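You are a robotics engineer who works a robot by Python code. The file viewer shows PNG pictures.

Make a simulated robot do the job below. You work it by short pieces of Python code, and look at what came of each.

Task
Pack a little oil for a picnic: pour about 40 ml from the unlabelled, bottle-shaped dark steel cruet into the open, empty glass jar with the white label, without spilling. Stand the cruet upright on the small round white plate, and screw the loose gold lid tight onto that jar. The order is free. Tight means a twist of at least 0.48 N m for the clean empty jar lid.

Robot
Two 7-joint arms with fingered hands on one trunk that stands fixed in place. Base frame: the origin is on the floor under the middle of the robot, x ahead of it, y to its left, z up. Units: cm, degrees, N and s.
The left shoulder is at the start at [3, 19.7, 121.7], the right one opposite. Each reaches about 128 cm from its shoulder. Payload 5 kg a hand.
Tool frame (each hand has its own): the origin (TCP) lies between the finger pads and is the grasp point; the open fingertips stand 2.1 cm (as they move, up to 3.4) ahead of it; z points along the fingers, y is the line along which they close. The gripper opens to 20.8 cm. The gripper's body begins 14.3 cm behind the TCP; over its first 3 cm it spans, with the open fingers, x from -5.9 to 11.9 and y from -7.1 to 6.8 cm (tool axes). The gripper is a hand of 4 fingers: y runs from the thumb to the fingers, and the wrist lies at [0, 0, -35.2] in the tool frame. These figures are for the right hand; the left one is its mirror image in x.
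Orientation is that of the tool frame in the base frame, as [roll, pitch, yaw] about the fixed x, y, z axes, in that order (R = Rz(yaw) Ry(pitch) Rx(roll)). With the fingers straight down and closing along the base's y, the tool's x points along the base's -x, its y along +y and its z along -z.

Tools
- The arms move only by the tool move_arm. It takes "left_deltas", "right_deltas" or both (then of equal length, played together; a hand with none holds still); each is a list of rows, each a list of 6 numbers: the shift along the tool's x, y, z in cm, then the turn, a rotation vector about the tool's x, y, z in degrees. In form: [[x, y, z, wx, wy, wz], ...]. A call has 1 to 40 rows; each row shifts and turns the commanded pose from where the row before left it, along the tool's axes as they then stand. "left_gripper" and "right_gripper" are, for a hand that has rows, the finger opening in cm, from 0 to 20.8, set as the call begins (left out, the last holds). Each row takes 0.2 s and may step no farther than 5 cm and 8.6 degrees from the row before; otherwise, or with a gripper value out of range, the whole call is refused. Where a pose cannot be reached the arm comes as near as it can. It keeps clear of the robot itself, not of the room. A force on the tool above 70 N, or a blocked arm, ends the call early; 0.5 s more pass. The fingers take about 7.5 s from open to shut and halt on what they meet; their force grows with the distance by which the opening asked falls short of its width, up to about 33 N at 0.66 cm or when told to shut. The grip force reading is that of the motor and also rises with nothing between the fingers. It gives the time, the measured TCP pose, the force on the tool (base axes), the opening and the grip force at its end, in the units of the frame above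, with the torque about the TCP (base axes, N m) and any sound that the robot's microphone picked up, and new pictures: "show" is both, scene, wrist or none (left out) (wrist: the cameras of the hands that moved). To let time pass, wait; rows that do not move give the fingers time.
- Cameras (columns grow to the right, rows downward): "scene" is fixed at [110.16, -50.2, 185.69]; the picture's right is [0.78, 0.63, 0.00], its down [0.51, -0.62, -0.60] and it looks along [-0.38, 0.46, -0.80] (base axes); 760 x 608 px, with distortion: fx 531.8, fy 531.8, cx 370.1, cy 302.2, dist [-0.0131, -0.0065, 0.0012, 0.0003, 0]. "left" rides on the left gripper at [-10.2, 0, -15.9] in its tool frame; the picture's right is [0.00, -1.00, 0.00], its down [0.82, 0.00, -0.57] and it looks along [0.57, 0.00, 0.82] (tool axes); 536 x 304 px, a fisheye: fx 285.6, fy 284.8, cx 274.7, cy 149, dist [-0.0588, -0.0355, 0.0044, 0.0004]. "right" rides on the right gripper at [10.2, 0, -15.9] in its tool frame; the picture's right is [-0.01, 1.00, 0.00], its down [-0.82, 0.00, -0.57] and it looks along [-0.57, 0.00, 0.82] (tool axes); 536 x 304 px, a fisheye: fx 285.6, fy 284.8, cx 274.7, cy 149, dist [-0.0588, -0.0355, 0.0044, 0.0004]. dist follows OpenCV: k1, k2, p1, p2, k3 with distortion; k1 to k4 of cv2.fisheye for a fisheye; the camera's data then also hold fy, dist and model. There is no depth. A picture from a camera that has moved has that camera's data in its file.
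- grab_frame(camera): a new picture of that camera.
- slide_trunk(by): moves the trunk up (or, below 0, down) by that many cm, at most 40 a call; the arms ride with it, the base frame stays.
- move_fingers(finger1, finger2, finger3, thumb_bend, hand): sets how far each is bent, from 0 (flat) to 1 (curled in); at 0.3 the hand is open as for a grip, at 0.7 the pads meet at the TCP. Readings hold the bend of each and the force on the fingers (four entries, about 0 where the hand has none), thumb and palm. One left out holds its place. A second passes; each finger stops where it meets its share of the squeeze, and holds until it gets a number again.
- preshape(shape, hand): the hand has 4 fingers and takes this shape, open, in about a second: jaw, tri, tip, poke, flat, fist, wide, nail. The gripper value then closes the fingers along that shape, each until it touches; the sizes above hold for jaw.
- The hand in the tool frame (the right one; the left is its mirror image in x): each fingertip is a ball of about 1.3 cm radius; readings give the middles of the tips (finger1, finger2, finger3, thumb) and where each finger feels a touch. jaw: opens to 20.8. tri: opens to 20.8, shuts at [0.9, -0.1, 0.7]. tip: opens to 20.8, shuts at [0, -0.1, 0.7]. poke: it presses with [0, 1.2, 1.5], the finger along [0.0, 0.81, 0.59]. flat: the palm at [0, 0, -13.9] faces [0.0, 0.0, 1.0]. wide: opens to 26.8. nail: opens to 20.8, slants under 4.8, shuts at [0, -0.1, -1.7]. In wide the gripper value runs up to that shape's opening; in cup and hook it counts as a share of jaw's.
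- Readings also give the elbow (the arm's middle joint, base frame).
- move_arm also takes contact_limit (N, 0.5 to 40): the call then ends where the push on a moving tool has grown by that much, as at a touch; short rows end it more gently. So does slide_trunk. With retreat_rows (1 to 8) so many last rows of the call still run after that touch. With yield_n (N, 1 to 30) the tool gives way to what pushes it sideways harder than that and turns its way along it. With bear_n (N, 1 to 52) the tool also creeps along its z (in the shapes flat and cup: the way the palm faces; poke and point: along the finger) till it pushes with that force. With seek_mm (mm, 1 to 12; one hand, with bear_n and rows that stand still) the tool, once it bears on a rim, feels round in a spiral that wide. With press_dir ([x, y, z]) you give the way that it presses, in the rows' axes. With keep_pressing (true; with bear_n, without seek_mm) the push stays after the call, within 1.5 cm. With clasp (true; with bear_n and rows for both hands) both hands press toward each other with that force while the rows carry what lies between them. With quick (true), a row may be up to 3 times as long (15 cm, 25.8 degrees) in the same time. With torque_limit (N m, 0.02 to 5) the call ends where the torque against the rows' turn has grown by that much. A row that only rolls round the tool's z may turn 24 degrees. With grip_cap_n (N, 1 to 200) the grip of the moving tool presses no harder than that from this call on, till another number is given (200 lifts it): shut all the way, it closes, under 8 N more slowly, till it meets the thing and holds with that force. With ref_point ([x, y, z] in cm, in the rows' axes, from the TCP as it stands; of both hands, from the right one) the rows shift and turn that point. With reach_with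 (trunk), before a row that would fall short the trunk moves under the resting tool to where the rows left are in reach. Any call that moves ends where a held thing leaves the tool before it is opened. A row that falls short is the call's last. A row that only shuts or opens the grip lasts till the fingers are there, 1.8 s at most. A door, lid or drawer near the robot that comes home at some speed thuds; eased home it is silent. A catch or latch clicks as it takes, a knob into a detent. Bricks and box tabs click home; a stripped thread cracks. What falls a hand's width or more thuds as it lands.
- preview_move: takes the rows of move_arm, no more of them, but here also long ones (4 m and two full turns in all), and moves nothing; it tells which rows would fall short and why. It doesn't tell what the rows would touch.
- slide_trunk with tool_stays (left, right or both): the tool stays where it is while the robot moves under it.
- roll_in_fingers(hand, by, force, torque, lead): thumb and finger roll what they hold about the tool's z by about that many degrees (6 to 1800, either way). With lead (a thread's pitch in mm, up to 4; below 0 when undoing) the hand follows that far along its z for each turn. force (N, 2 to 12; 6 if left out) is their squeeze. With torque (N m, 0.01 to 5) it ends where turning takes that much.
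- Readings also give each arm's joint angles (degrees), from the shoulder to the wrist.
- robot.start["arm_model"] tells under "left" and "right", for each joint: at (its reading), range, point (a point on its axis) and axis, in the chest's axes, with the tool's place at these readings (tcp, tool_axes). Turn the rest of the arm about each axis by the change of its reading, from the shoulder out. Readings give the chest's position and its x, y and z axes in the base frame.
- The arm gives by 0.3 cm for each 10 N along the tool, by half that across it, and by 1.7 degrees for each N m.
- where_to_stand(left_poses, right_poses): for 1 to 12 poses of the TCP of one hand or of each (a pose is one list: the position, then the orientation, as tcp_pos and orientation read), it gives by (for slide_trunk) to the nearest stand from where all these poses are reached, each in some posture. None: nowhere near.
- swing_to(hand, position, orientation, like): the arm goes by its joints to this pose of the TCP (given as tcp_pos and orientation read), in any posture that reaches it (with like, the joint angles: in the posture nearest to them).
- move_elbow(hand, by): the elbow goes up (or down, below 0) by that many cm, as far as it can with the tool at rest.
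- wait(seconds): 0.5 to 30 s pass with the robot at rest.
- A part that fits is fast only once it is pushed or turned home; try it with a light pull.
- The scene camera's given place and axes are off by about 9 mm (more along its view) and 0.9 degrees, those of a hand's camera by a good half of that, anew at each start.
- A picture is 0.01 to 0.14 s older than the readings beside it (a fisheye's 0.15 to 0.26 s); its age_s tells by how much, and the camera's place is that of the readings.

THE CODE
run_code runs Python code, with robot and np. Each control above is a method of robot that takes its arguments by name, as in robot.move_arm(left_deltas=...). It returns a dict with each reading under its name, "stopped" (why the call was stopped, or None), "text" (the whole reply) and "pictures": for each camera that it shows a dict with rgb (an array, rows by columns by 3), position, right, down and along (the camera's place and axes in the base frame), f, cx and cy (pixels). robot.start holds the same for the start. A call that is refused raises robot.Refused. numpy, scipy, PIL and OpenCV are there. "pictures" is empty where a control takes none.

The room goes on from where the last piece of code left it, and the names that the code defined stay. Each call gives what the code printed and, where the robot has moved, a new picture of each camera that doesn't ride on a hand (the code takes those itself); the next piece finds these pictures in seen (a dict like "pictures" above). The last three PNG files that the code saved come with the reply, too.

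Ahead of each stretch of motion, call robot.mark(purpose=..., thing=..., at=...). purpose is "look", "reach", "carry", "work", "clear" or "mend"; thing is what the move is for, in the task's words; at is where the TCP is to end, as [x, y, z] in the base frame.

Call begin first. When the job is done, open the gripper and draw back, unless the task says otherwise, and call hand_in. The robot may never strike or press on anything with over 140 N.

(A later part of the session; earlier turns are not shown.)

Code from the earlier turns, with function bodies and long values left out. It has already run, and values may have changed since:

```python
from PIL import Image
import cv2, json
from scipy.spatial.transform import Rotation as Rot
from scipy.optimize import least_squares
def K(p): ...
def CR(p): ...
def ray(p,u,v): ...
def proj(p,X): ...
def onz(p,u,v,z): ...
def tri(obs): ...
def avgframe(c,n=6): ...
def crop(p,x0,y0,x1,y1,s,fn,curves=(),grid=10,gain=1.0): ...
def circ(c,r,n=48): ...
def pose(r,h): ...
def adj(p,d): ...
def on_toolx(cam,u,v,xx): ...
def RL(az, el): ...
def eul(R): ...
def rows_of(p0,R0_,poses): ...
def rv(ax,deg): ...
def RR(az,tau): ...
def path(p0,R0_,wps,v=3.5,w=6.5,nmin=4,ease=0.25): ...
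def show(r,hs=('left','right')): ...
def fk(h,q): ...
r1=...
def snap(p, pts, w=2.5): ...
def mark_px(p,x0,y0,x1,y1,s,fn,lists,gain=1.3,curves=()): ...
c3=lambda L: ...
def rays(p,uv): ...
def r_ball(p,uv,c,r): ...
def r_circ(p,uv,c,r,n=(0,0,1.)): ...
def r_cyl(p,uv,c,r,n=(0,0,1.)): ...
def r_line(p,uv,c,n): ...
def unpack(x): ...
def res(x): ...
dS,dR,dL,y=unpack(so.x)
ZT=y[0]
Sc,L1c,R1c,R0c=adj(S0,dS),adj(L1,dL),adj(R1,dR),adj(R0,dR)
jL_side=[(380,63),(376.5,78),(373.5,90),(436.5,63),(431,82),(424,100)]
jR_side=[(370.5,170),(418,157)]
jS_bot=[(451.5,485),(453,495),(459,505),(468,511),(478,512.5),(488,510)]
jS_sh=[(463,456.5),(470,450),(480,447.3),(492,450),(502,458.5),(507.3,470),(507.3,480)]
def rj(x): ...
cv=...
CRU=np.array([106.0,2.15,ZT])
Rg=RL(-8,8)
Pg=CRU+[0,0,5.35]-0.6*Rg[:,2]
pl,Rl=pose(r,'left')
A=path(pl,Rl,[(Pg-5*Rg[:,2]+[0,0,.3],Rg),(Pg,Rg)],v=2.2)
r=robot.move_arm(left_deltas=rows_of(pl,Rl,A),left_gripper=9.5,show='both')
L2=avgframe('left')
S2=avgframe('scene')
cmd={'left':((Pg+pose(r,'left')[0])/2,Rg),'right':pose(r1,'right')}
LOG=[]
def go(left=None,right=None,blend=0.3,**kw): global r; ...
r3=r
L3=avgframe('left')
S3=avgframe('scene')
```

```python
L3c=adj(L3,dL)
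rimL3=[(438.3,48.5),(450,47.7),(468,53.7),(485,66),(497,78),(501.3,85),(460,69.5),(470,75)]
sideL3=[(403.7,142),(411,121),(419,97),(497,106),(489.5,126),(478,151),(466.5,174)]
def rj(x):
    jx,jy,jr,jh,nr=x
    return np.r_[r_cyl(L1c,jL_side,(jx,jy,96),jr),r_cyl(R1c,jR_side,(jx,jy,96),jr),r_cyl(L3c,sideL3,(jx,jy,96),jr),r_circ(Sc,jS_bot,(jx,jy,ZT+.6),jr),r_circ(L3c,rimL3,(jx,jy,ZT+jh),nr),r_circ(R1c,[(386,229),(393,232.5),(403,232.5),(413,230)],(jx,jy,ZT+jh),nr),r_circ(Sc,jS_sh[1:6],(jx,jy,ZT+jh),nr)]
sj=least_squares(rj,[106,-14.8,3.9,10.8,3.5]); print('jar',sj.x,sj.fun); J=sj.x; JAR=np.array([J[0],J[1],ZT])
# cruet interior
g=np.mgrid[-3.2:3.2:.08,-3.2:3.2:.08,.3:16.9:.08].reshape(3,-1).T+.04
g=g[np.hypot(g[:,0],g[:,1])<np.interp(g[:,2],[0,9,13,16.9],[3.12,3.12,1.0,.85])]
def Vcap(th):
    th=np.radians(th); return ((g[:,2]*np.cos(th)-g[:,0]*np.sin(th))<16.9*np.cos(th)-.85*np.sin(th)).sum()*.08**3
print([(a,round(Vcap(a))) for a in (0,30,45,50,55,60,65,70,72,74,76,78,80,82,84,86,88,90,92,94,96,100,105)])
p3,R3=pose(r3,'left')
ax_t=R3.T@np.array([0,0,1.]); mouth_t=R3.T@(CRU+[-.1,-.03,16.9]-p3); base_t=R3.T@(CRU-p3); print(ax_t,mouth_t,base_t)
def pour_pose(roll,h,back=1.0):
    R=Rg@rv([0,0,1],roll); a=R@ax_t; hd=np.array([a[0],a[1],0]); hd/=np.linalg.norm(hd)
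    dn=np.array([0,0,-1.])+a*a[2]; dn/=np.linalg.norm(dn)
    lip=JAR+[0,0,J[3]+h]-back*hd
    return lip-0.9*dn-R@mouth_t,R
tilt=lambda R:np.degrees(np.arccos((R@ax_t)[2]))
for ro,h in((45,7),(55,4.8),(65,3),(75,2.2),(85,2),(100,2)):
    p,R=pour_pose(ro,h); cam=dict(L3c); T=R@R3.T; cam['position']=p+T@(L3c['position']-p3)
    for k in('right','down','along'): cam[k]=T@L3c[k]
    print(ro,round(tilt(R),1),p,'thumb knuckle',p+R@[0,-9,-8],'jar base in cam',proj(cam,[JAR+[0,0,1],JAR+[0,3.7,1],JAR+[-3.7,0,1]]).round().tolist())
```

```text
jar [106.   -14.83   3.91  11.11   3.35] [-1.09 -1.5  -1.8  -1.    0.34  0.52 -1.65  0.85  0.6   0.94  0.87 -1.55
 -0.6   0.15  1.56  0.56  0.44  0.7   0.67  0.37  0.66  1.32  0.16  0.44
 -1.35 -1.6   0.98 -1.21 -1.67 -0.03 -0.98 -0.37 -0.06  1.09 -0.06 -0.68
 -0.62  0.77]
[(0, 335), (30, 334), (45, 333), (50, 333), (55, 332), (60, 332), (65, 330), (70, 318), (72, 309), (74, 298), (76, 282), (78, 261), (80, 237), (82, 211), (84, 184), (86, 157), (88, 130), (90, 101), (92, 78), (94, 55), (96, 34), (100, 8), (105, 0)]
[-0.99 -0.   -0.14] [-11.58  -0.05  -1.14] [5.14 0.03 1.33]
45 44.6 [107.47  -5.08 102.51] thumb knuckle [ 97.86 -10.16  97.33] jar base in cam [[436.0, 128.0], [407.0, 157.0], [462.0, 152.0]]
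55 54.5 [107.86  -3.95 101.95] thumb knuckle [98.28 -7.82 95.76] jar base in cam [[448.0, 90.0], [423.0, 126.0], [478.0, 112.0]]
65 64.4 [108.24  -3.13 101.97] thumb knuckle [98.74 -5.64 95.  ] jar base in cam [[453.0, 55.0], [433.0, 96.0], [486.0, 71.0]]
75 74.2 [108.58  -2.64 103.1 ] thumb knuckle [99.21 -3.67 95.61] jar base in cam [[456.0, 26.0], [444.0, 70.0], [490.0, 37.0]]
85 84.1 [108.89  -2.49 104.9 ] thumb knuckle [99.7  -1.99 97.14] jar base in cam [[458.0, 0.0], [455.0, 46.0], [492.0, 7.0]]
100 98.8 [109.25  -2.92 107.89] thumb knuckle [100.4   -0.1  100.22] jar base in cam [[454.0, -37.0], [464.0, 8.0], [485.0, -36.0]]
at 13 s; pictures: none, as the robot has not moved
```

```python
pr,Rr=cmd['right']
for ro in (62,85,95):
    p,R=pour_pose(ro,2.5); print('cam to flat finger',np.linalg.norm(p+R@[-10.2,0,-15.9]-(pr+Rr@[-3.7,16.4,-6])))
robot.mark(purpose='reach',thing='gold lid',at=[100,-35,94.3])
r=robot.preshape(shape='tip',hand='right'); show(r,['right']); tip_open=r['right_fingertips']
p62,R62=pour_pose(62,3.8)
robot.mark(purpose='carry',thing='cruet',at=p62.round(1).tolist())
A=path(*cmd['left'],[(Pg+[0.1,-.1,2.5],Rg),((Pg+p62)/2+[0,0,2.0],Rg@rv([0,0,1],28)),(p62,R62)],v=1.6,w=5.5)
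print(len(A))
go(left=A); show(r,['left'])
W=[]
for i in range(2):
    r=robot.wait(seconds=1.5); W.append(r); print({k:v for k,v in r.items() if 'force' in k or 'torque' in k or k=='clock'})
r4=r; L4=avgframe('left'); S4=avgframe('scene'); R4=avgframe('right')
def cr_curves(rr):
    p,R=pose(rr,'left'); a=R@ax_t; u=np.cross(a,[0.3,0.1,1]); u/=np.linalg.norm(u); v=np.cross(a,u); t=np.linspace(0,6.283,30)[:,None]
    return [p+R@mouth_t+1.0*(np.cos(t)*u+np.sin(t)*v),circ(JAR+[0,0,J[3]],J[4]),circ(JAR+[0,0,.5],J[2])]
crop(adj(L4,dL),0,0,536,304,3,'a.png',grid=20,curves=cr_curves(r)); crop(adj(S4,dS),400,330,620,530,5,'b.png',curves=cr_curves(r)); crop(adj(R4,dR),330,110,536,304,6,'c.png',curves=cr_curves(r),gain=1.3)
```

```text
cam to flat finger 8.784640830536393
cam to flat finger 8.314423901596534
cam to flat finger 8.066008525936258
t 14.0 stopped None
right {'tcp_pos': [89.19, -33.95, 105.48], 'orientation': [179.8, 14.1, -175.0], 'ft_force': [0.6, -0.1, 0.1], 'ft_torque': [0.03, -0.02, -0.01], 'finger_gap': 20.81, 'grasp_force': 0.1, 'shape': 'tip', 'bend': [0.01, 0.3, 0.01, 0.25], 'finger forces': [0.0, 0.1, 0.0, 0.0, 0.1, 0.0], 'fingertips': [[3.66, 16.17, -1.72], [0.0, 11.6, 0.88], [-3.71, 16.26, -1.8], [0.04, -12.05, 0.59]], 'joint angles': [17.5, 42.0, 20.7, 69.8, -36.7, 58.6, -84.9], 'elbow': [36.92, -39.73, 149.86]}
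{'trunk travel left (down, up)': [-7.4, 41.6], 'chest position': [0.66, -0.14, 121.83], 'stops so far': 1}
18
left err [-0.27 -0.19  0.08] [-0.1  -0.12 -0.07]
t 18.0 stopped None
left {'tcp_pos': [107.86, -3.53, 102.29], 'orientation': [98.9, 27.8, 86.1], 'ft_force': [0.7, 0.4, -2.8], 'ft_torque': [0.03, 0.04, 0.0], 'finger_gap': 5.91, 'grasp_force': 33.4, 'shape': 'jaw', 'bend': [0.59, 0.59, 0.59, 0.58], 'finger forces': [10.0, 10.0, 10.0, 0.0, 32.6, 0.1], 'fingertips': [[-3.67, 4.03, 0.78], [0.01, 4.05, 0.79], [3.63, 4.05, 0.8], [0.05, -4.46, 0.5]], 'touch': [[-3.71, 3.17, 0.68], [0.01, 3.06, 0.72], [3.79, 3.12, 0.68], [0.01, -3.3, 0.64]], 'joint angles': [-47.0, 88.4, -63.7, 85.1, 10.0, -42.7, 70.1], 'elbow': [38.57, -10.75, 132.45]}
{"left joints allow a turn about the tool's z of": [290.0, -270.0], 'trunk travel left (down, up)': [-7.4, 41.6], 'chest position': [0.65, -0.19, 121.83], 'stops so far': 1}
{'clock': 19.5, 'left_ft_force': [0.2, -0.5, -3.9], 'left_mean force': [0.21, -0.04, -3.3], 'left_ft_torque': [0.02, 0.04, -0.02], 'left_grasp_force': 33.4, 'left_finger forces': [10.0, 10.0, 9.9, 0.0, 32.6, 0.0], 'right_ft_force': [0.3, -0.3, -0.1], 'right_mean force': [0.06, -0.01, -0.05], 'right_ft_torque': [0.01, -0.02, 0.0], 'right_grasp_force': 0.0, 'right_finger forces': [0.0, 0.1, 0.1, 0.0, 0.0, 0.0]}
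{'clock': 21.0, 'left_ft_force': [-0.5, -0.7, -3.1], 'left_mean force': [0.01, -0.14, -3.36], 'left_ft_torque': [0.0, 0.01, -0.01], 'left_grasp_force': 33.4, 'left_finger forces': [10.0, 10.1, 10.0, 0.1, 32.6, 0.1], 'right_ft_force': [0.2, 0.2, -0.3], 'right_mean force': [0.05, 0.1, 0.13], 'right_ft_torque': [0.02, 0.01, 0.0], 'right_grasp_force': 0.0, 'right_finger forces': [0.0, 0.0, 0.1, 0.0, 0.0, 0.1]}
at 21 s; pictures: scene, a.png, b.png, c.png
```

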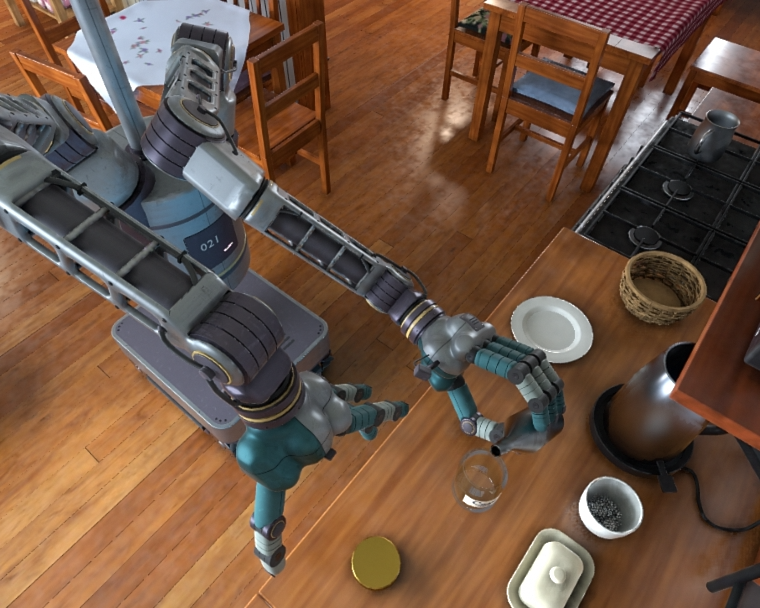

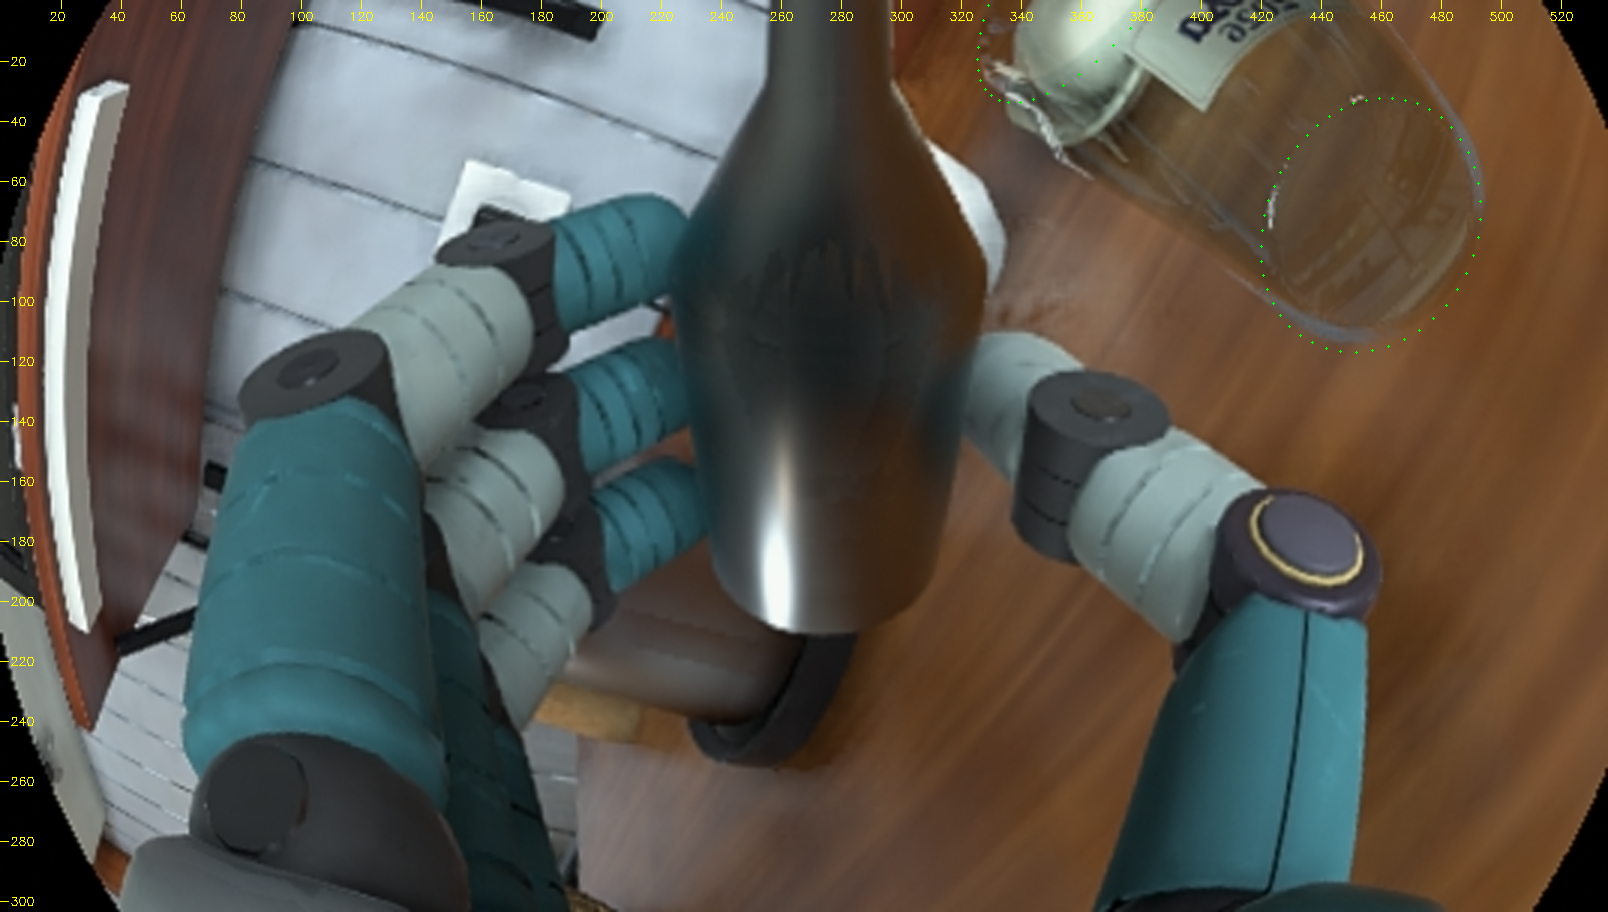

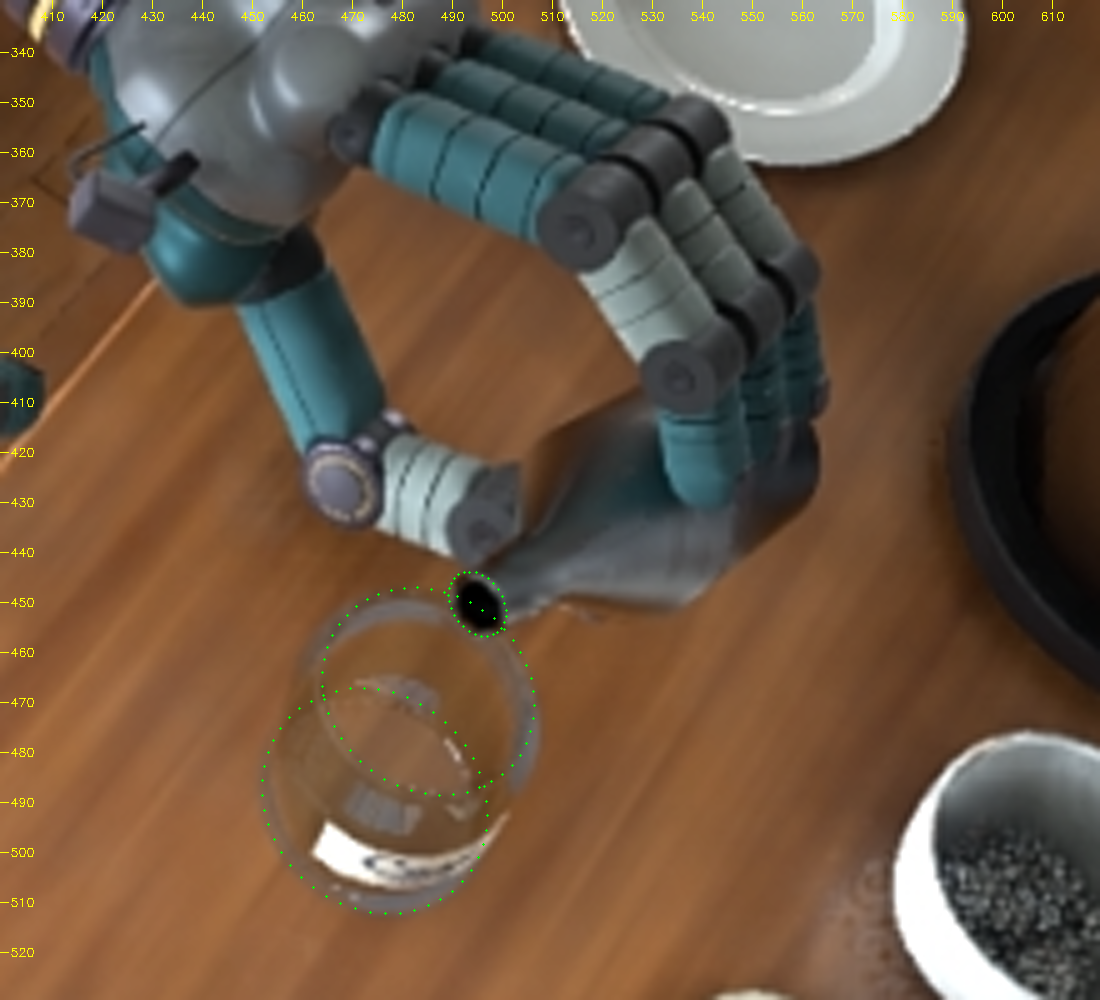

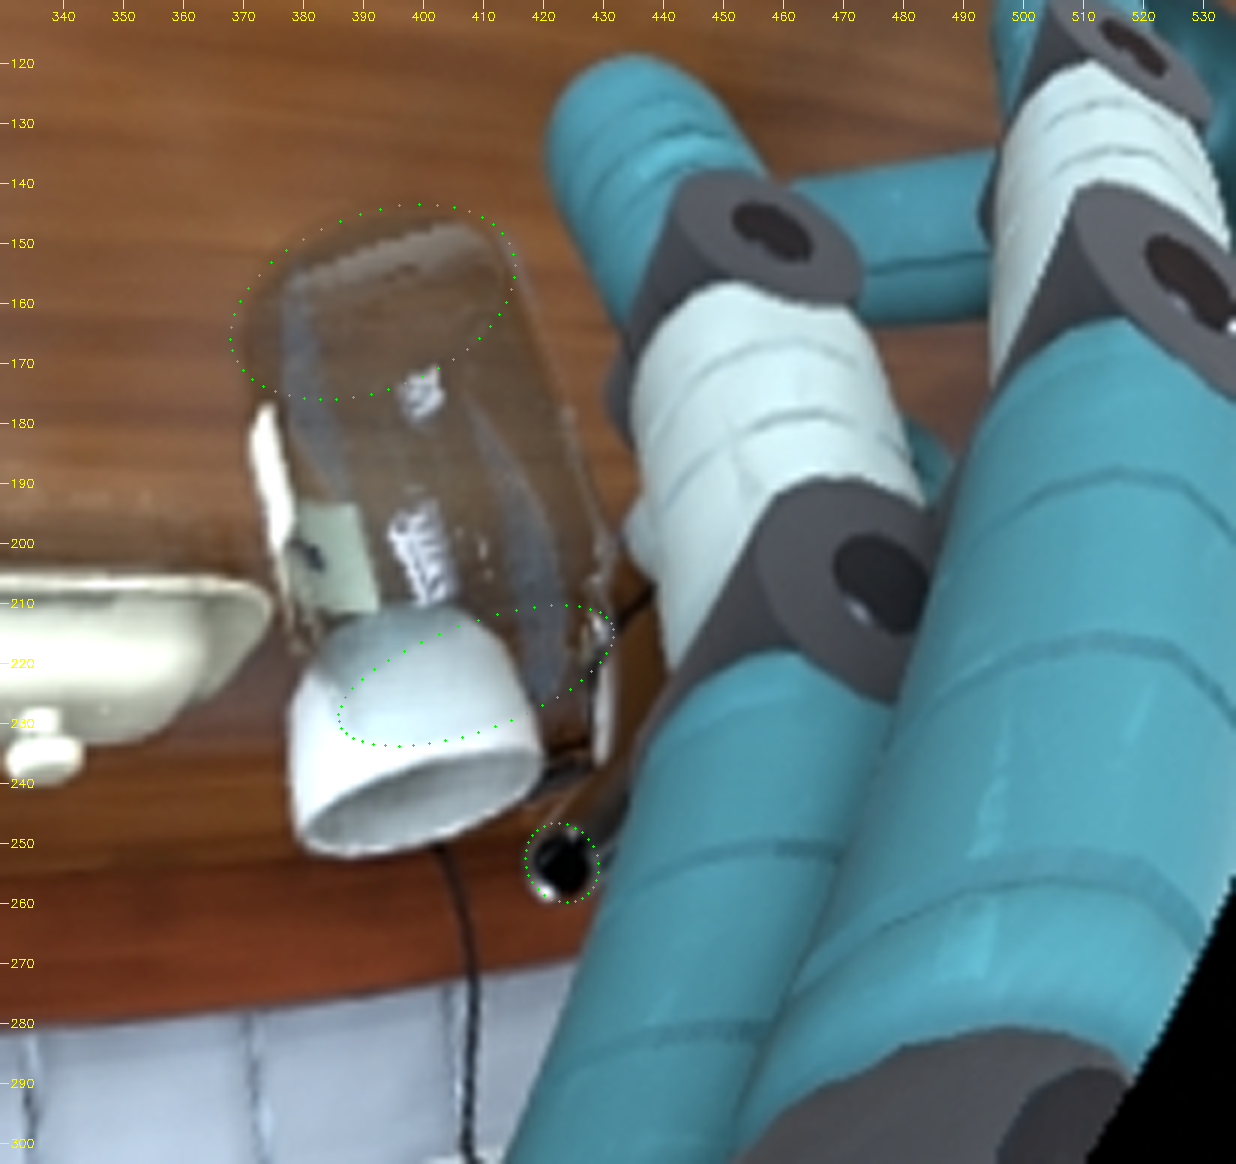

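```python
robot.mark(purpose='work',thing='oil from the cruet into the jar',at=pour_pose(85,1.8)[0].round(1).tolist())
hh=lambda ro:np.interp(ro,[62,72,80],[3.8,2.3,1.8])
roll=62.; PH=[]
def tilt_to(ro,n,still=0):
    global roll
    A=[pour_pose(a,hh(a)) for a in np.linspace(roll,ro,n+1)[1:]]; A+=[A[-1]]*still
    go(left=A,blend=0.1); roll=ro; return snapshot()
def snapshot():
    d=dict(r=r,t=r['clock'],tilt=tilt(pose(r,'left')[1]))
    for c in('right','scene','left'): d[c]=robot.grab_frame(camera=c)['pictures'][c]
    PH.append(d); return d
def change(d,ref):
    a=cv2.GaussianBlur(d['right']['rgb'].astype(float),(0,0),1.2); b=cv2.GaussianBlur(ref['rgb'].astype(float),(0,0),1.2)
    f=lambda x:(x[...,1]-x[...,2])/(x.sum(-1)+10)
    e=(f(a)-f(b)); return float(np.abs(e[148:215,378:415]-np.median(e[120:190,330:365])).max())
def sheet(ds,fn):
    cols=[]
    for d in ds:
        a=cv2.resize(np.clip(d['right']['rgb'][135:265,355:445][::-1,::-1]*1.5,0,255).astype(np.uint8),None,fx=4,fy=4,interpolation=cv2.INTER_CUBIC)
        b=cv2.resize(np.clip(d['scene']['rgb'][430:520,440:530]*1.3,0,255).astype(np.uint8),None,fx=4,fy=4,interpolation=cv2.INTER_CUBIC)
        im=np.vstack([a,b]).copy(); cv2.putText(im,'%.1fs %.1f'%(d['t'],d['tilt']),(5,20),0,.6,(0,255,0),2); cols.append(im)
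    Image.fromarray(np.hstack(cols)).save(fn)
d=tilt_to(72,6); print(d['t'],d['tilt'],change(d,R4))
while roll<78 and change(d,R4)<0.05:
    d=tilt_to(roll+1.5,3,2); print(d['t'],d['tilt'],change(d,R4),r.get('left_mean force'))
sheet(PH[-4:],'a.png')
```

```text
left err [-0.06 -0.03  0.02] [ 0.13  0.08 -0.02]
22.5 71.3984441033043 0.00950696021276743
left err [ 0.07  0.02 -0.11] [-0.07 -0.03  0.15]
23.6 72.71242897314153 0.006936992763168625 [-0.26, 0.2, -3.29]
left err [ 0.09 -0.02 -0.1 ] [ 0.14 -0.09 -0.12]
24.7 74.40832808947478 0.008812061442725838 [-0.21, -0.04, -2.88]
left err [ 0.04  0.01 -0.05] [ 0.13 -0.33 -0.04]
26.1 75.93466217014006 0.01636235119843203 [0.16, 0.1, -2.74]
left err [-0.07  0.09 -0.04] [-0.13 -0.06 -0.08]
27.1 77.09413959039809 0.011011536353868426 [0.25, 0.15, -2.89]
at 27 s; pictures: scene, a.png
```

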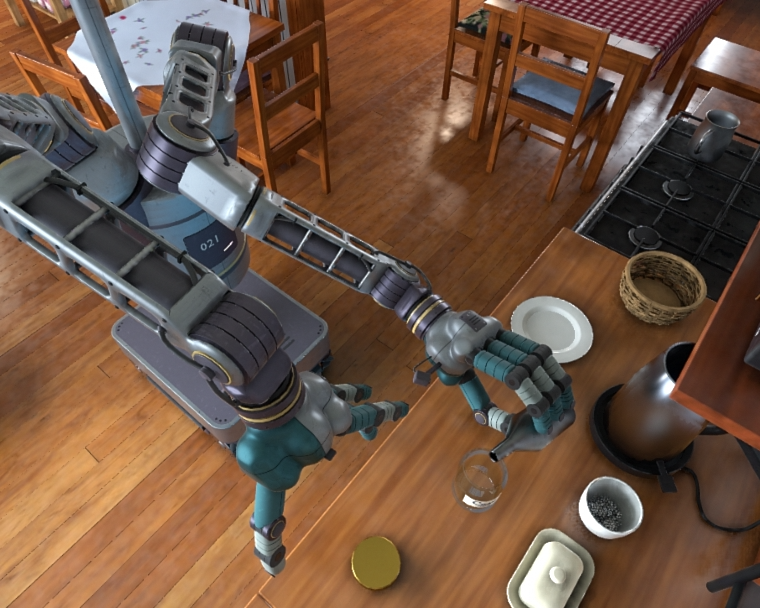

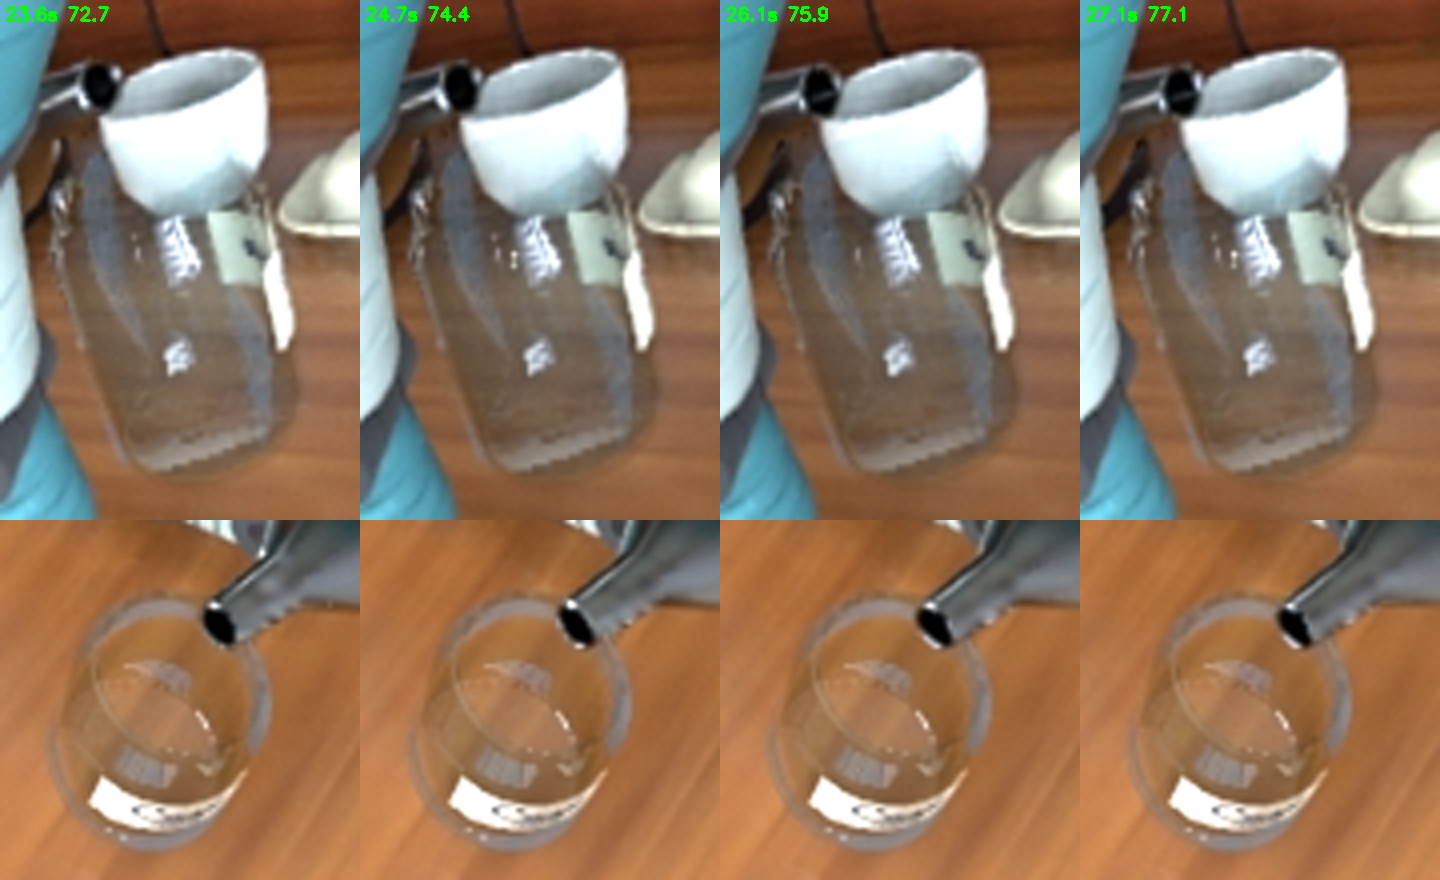

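```python
for i in range(2):
    r=robot.wait(seconds=5); W.append(r); print(r['clock'],r['left_mean force'],r['right_mean force'])
d=snapshot(); print(change(d,R4)); sheet(PH[-2:],'a.png')
L5=avgframe('left'); R5=avgframe('right'); S5=avgframe('scene'); r5=r
crop(adj(L5,dL),0,0,536,304,3,'b.png',grid=20)
```

```text
32.1 [0.02, -0.04, -3.18] [-0.02, 0.06, -0.09]
37.1 [-0.12, 0.01, -3.13] [-0.13, 0.0, -0.09]
0.00862134794348425
at 37 s; pictures: scene, a.png, b.png
```

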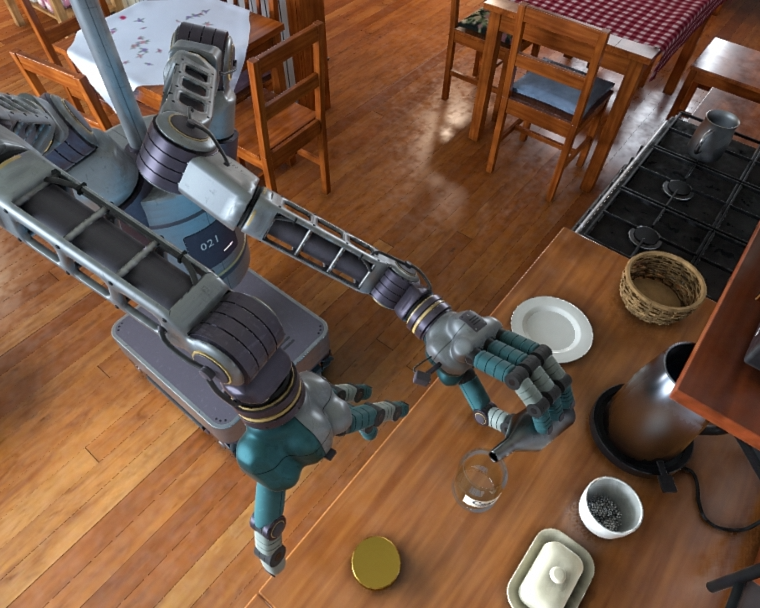

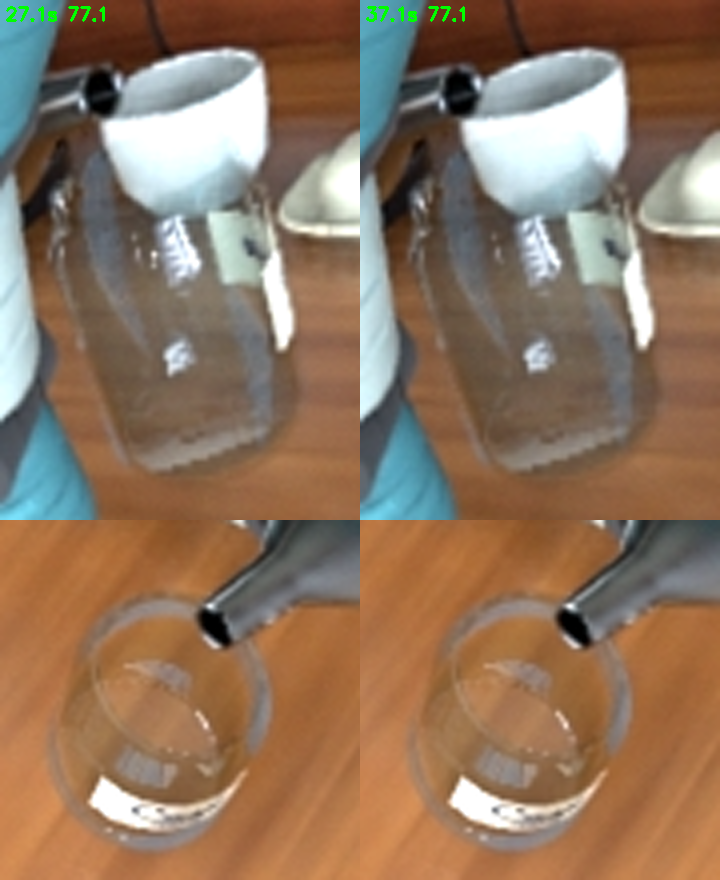

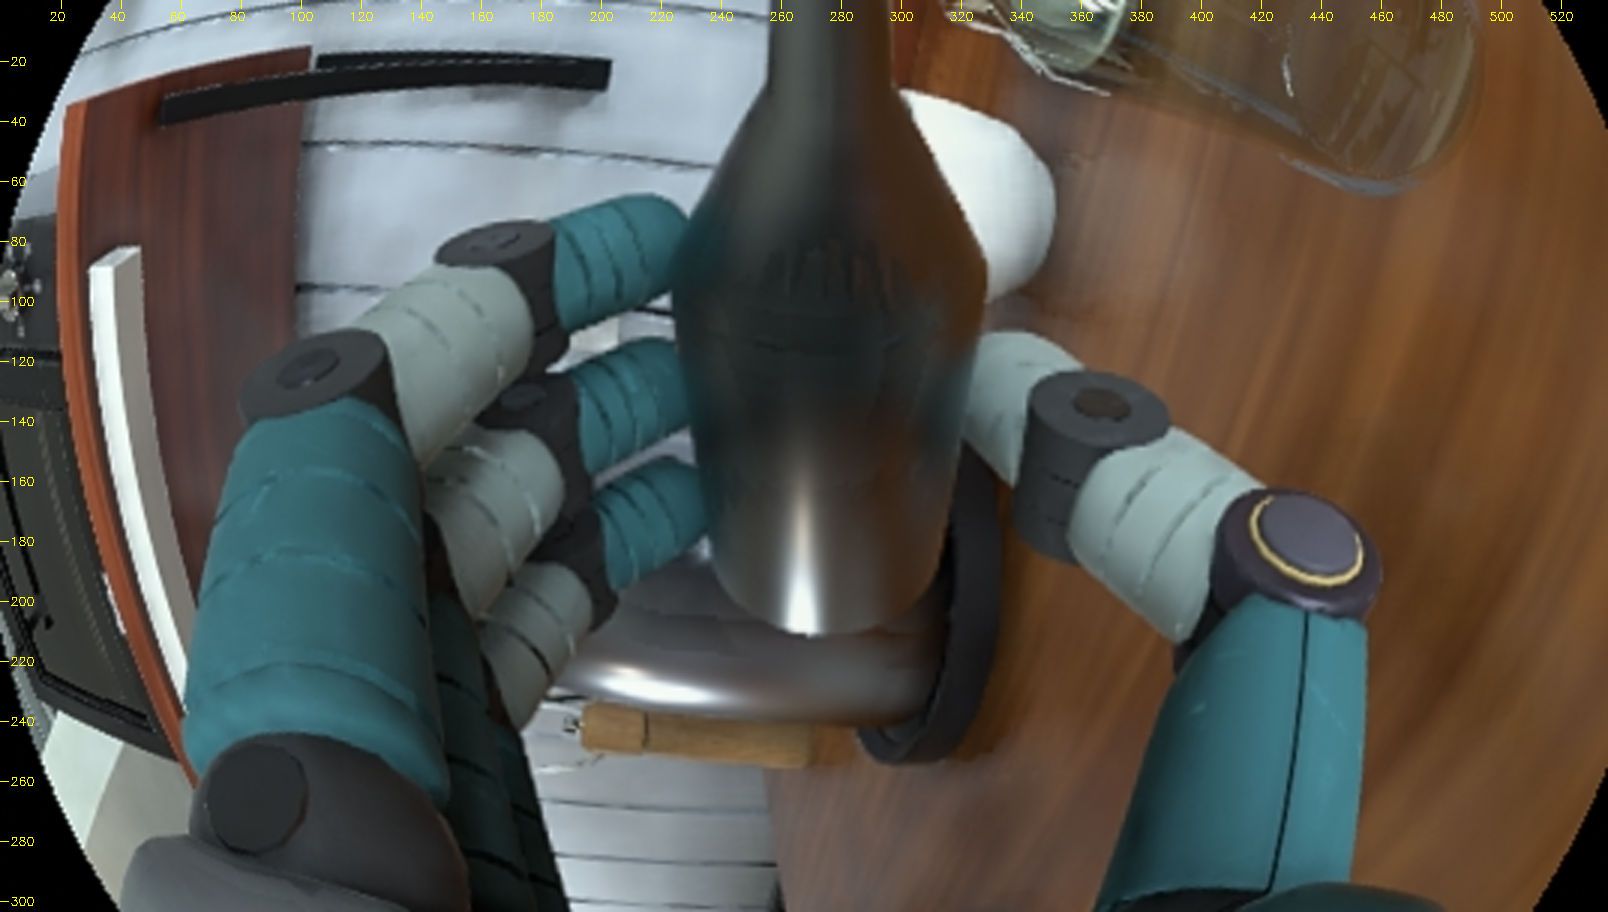

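```python
while roll<86 and change(d,R5)<0.025:
    d=tilt_to(roll+1,3,1); print(d['t'],d['tilt'],change(d,R5),r.get('left_ft_force'))
sheet(PH[-4:],'a.png')
```

```text
left err [ 0.05  0.05 -0.05] [ 0.06 -0.25  0.1 ]
38.2 78.30984372222048 0.009403953456988856 [-0.5, -0.5, -3.4]
left err [ 0.03  0.01 -0.11] [ 0.1  -0.03 -0.2 ]
39.3 79.2715946013047 0.009402418766436185 [0.1, 0.5, -3.8]
left err [-0.03  0.07  0.08] [-0.18  0.12 -0.18]
41.0 79.95047943190595 0.0075518333588472375 [-0.6, 0.3, -4.0]
left err [-0.02  0.1   0.05] [-0.08  0.03 -0.02]
42.3 81.05339302864546 0.0062208795256919885 [0.1, -0.8, -3.4]
left err [ 0.05 -0.03 -0.02] [-0.08 -0.05  0.13]
43.7 82.0573684035619 0.010994555322781294 [0.2, 0.3, -3.7]
left err [ 0.   -0.   -0.05] [ 0.09  0.35 -0.27]
45.1 83.0903859829231 0.012094473597848338 [0.5, -0.1, -3.8]
left err [ 0.04  0.07 -0.05] [-0.16 -0.11 -0.09]
46.5 83.95243126781341 0.007399349453343293 [0.4, -0.4, -3.5]
left err [ 0.   -0.   -0.15] [ 0.14 -0.14  0.05]
47.9 85.2395457313911 0.009370483056886831 [-0.7, 0.1, -3.7]
at 48 s; pictures: scene, a.png
```

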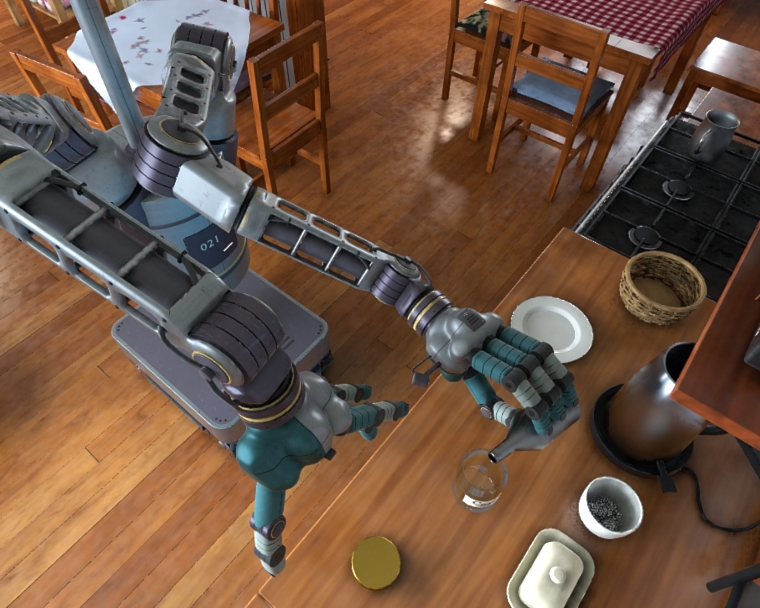

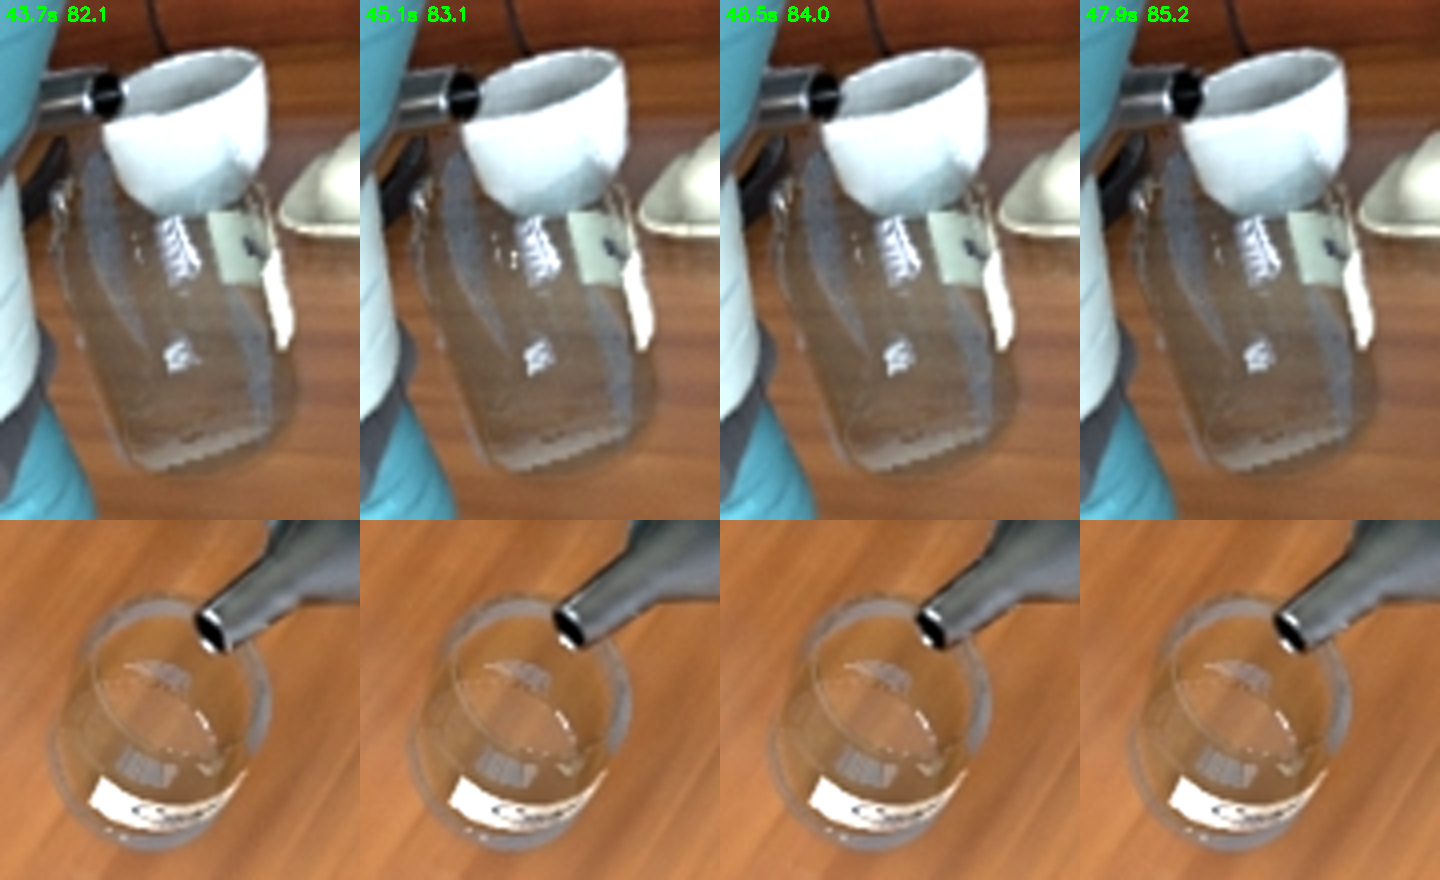

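```python
while roll<90 and change(d,R5)<0.025:
    d=tilt_to(roll+1,3,1); print(d['t'],d['tilt'],change(d,R5),r.get('left_ft_force'))
sheet(PH[-4:],'a.png')
```

```text
left err [-0.11 -0.13 -0.  ] [-0.04 -0.11  0.09]
49.5 86.0316410596125 0.009061164687406871 [0.8, 0.4, -3.3]
left err [-0.11 -0.19 -0.05] [ 0.08 -0.02 -0.08]
51.1 87.10680575406188 0.00862488192172484 [0.0, -0.8, -3.2]
left err [-0.11 -0.08  0.15] [ 0.03  0.3  -0.04]
52.5 87.9560096283346 0.012075085059356578 [0.1, 0.4, -3.0]
left err [ 0.02  0.02 -0.11] [-0.13 -0.18 -0.3 ]
53.8 88.91707790324827 0.01026212167464451 [0.2, -0.8, -2.8]
at 54 s; pictures: scene, a.png
```

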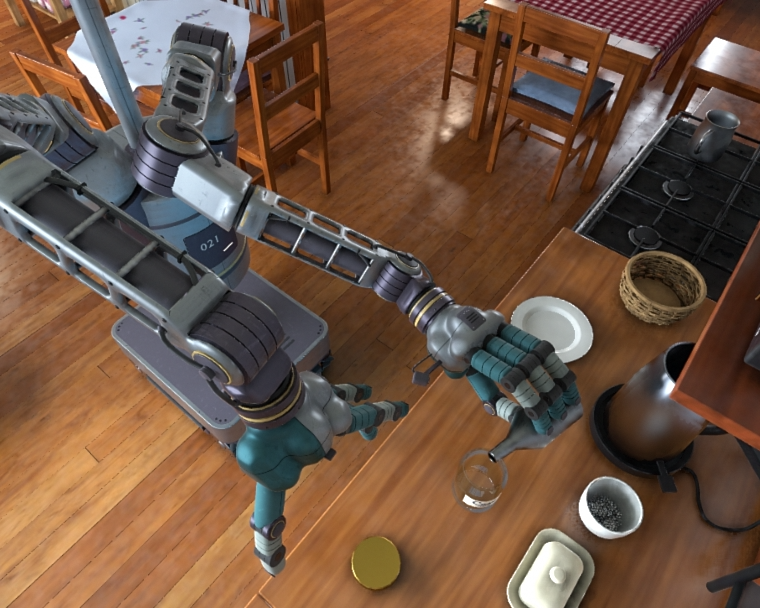

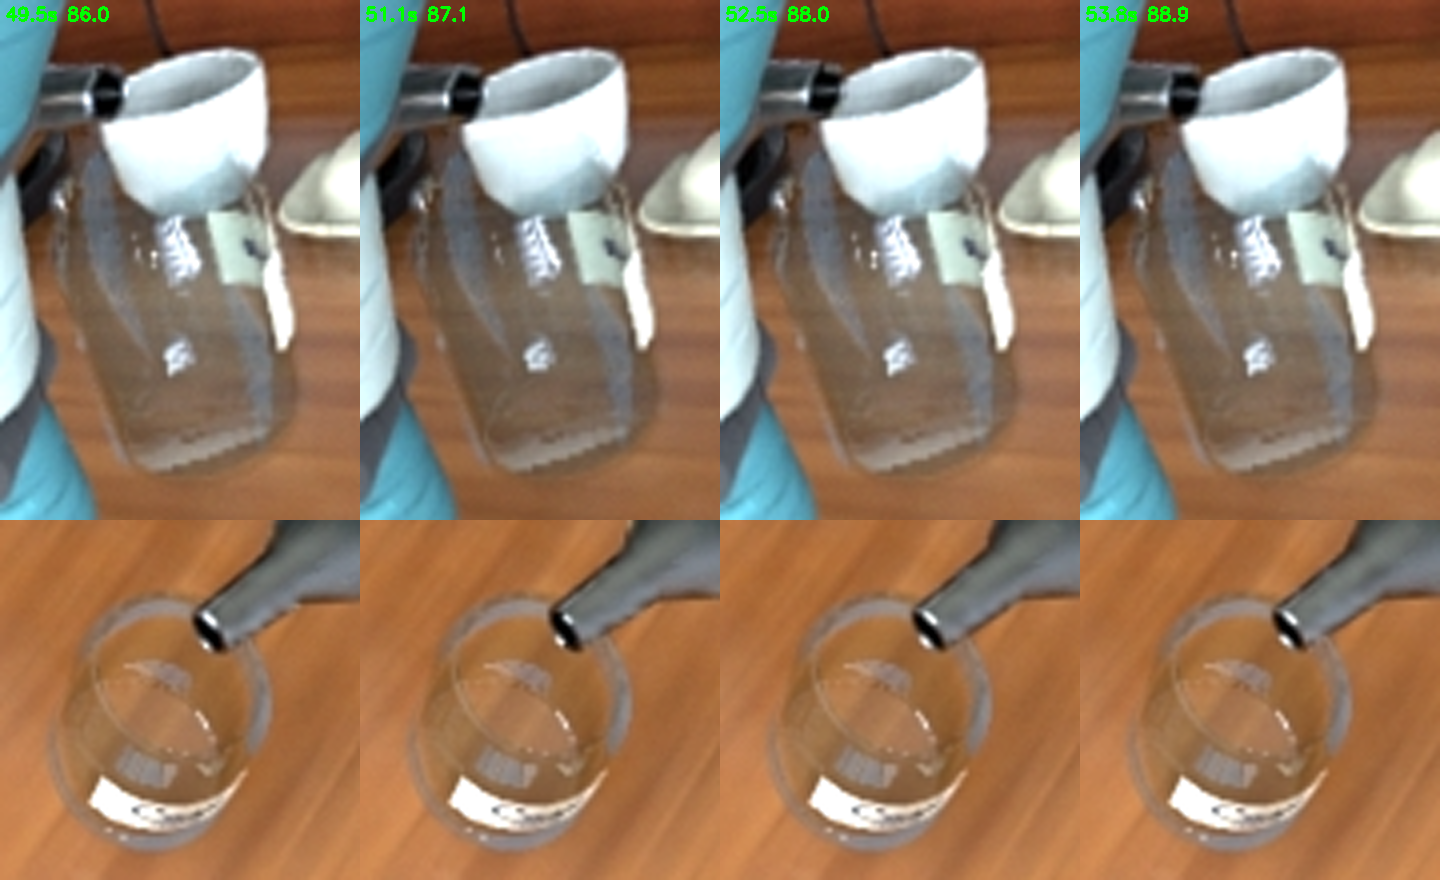

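```python
r=robot.wait(seconds=2); W.append(r); print(r['clock'],r['left_mean force'],r['right_mean force'])
if r['left_mean force'][2]<-3.05:
    r=robot.wait(seconds=3); W.append(r); print(r['clock'],r['left_mean force'],r['right_mean force'])
d=snapshot(); print(change(d,R5)); sheet(PH[-2:],'a.png')
crop(d['left'],250,0,536,150,5,'b.png',grid=20,gain=1.4)
```

```text
56.5 [0.03, 0.06, -3.08] [0.15, 0.01, -0.28]
59.5 [0.02, -0.02, -3.07] [-0.11, -0.21, -0.07]
0.006818738986839927
at 60 s; pictures: scene, a.png, b.png
```

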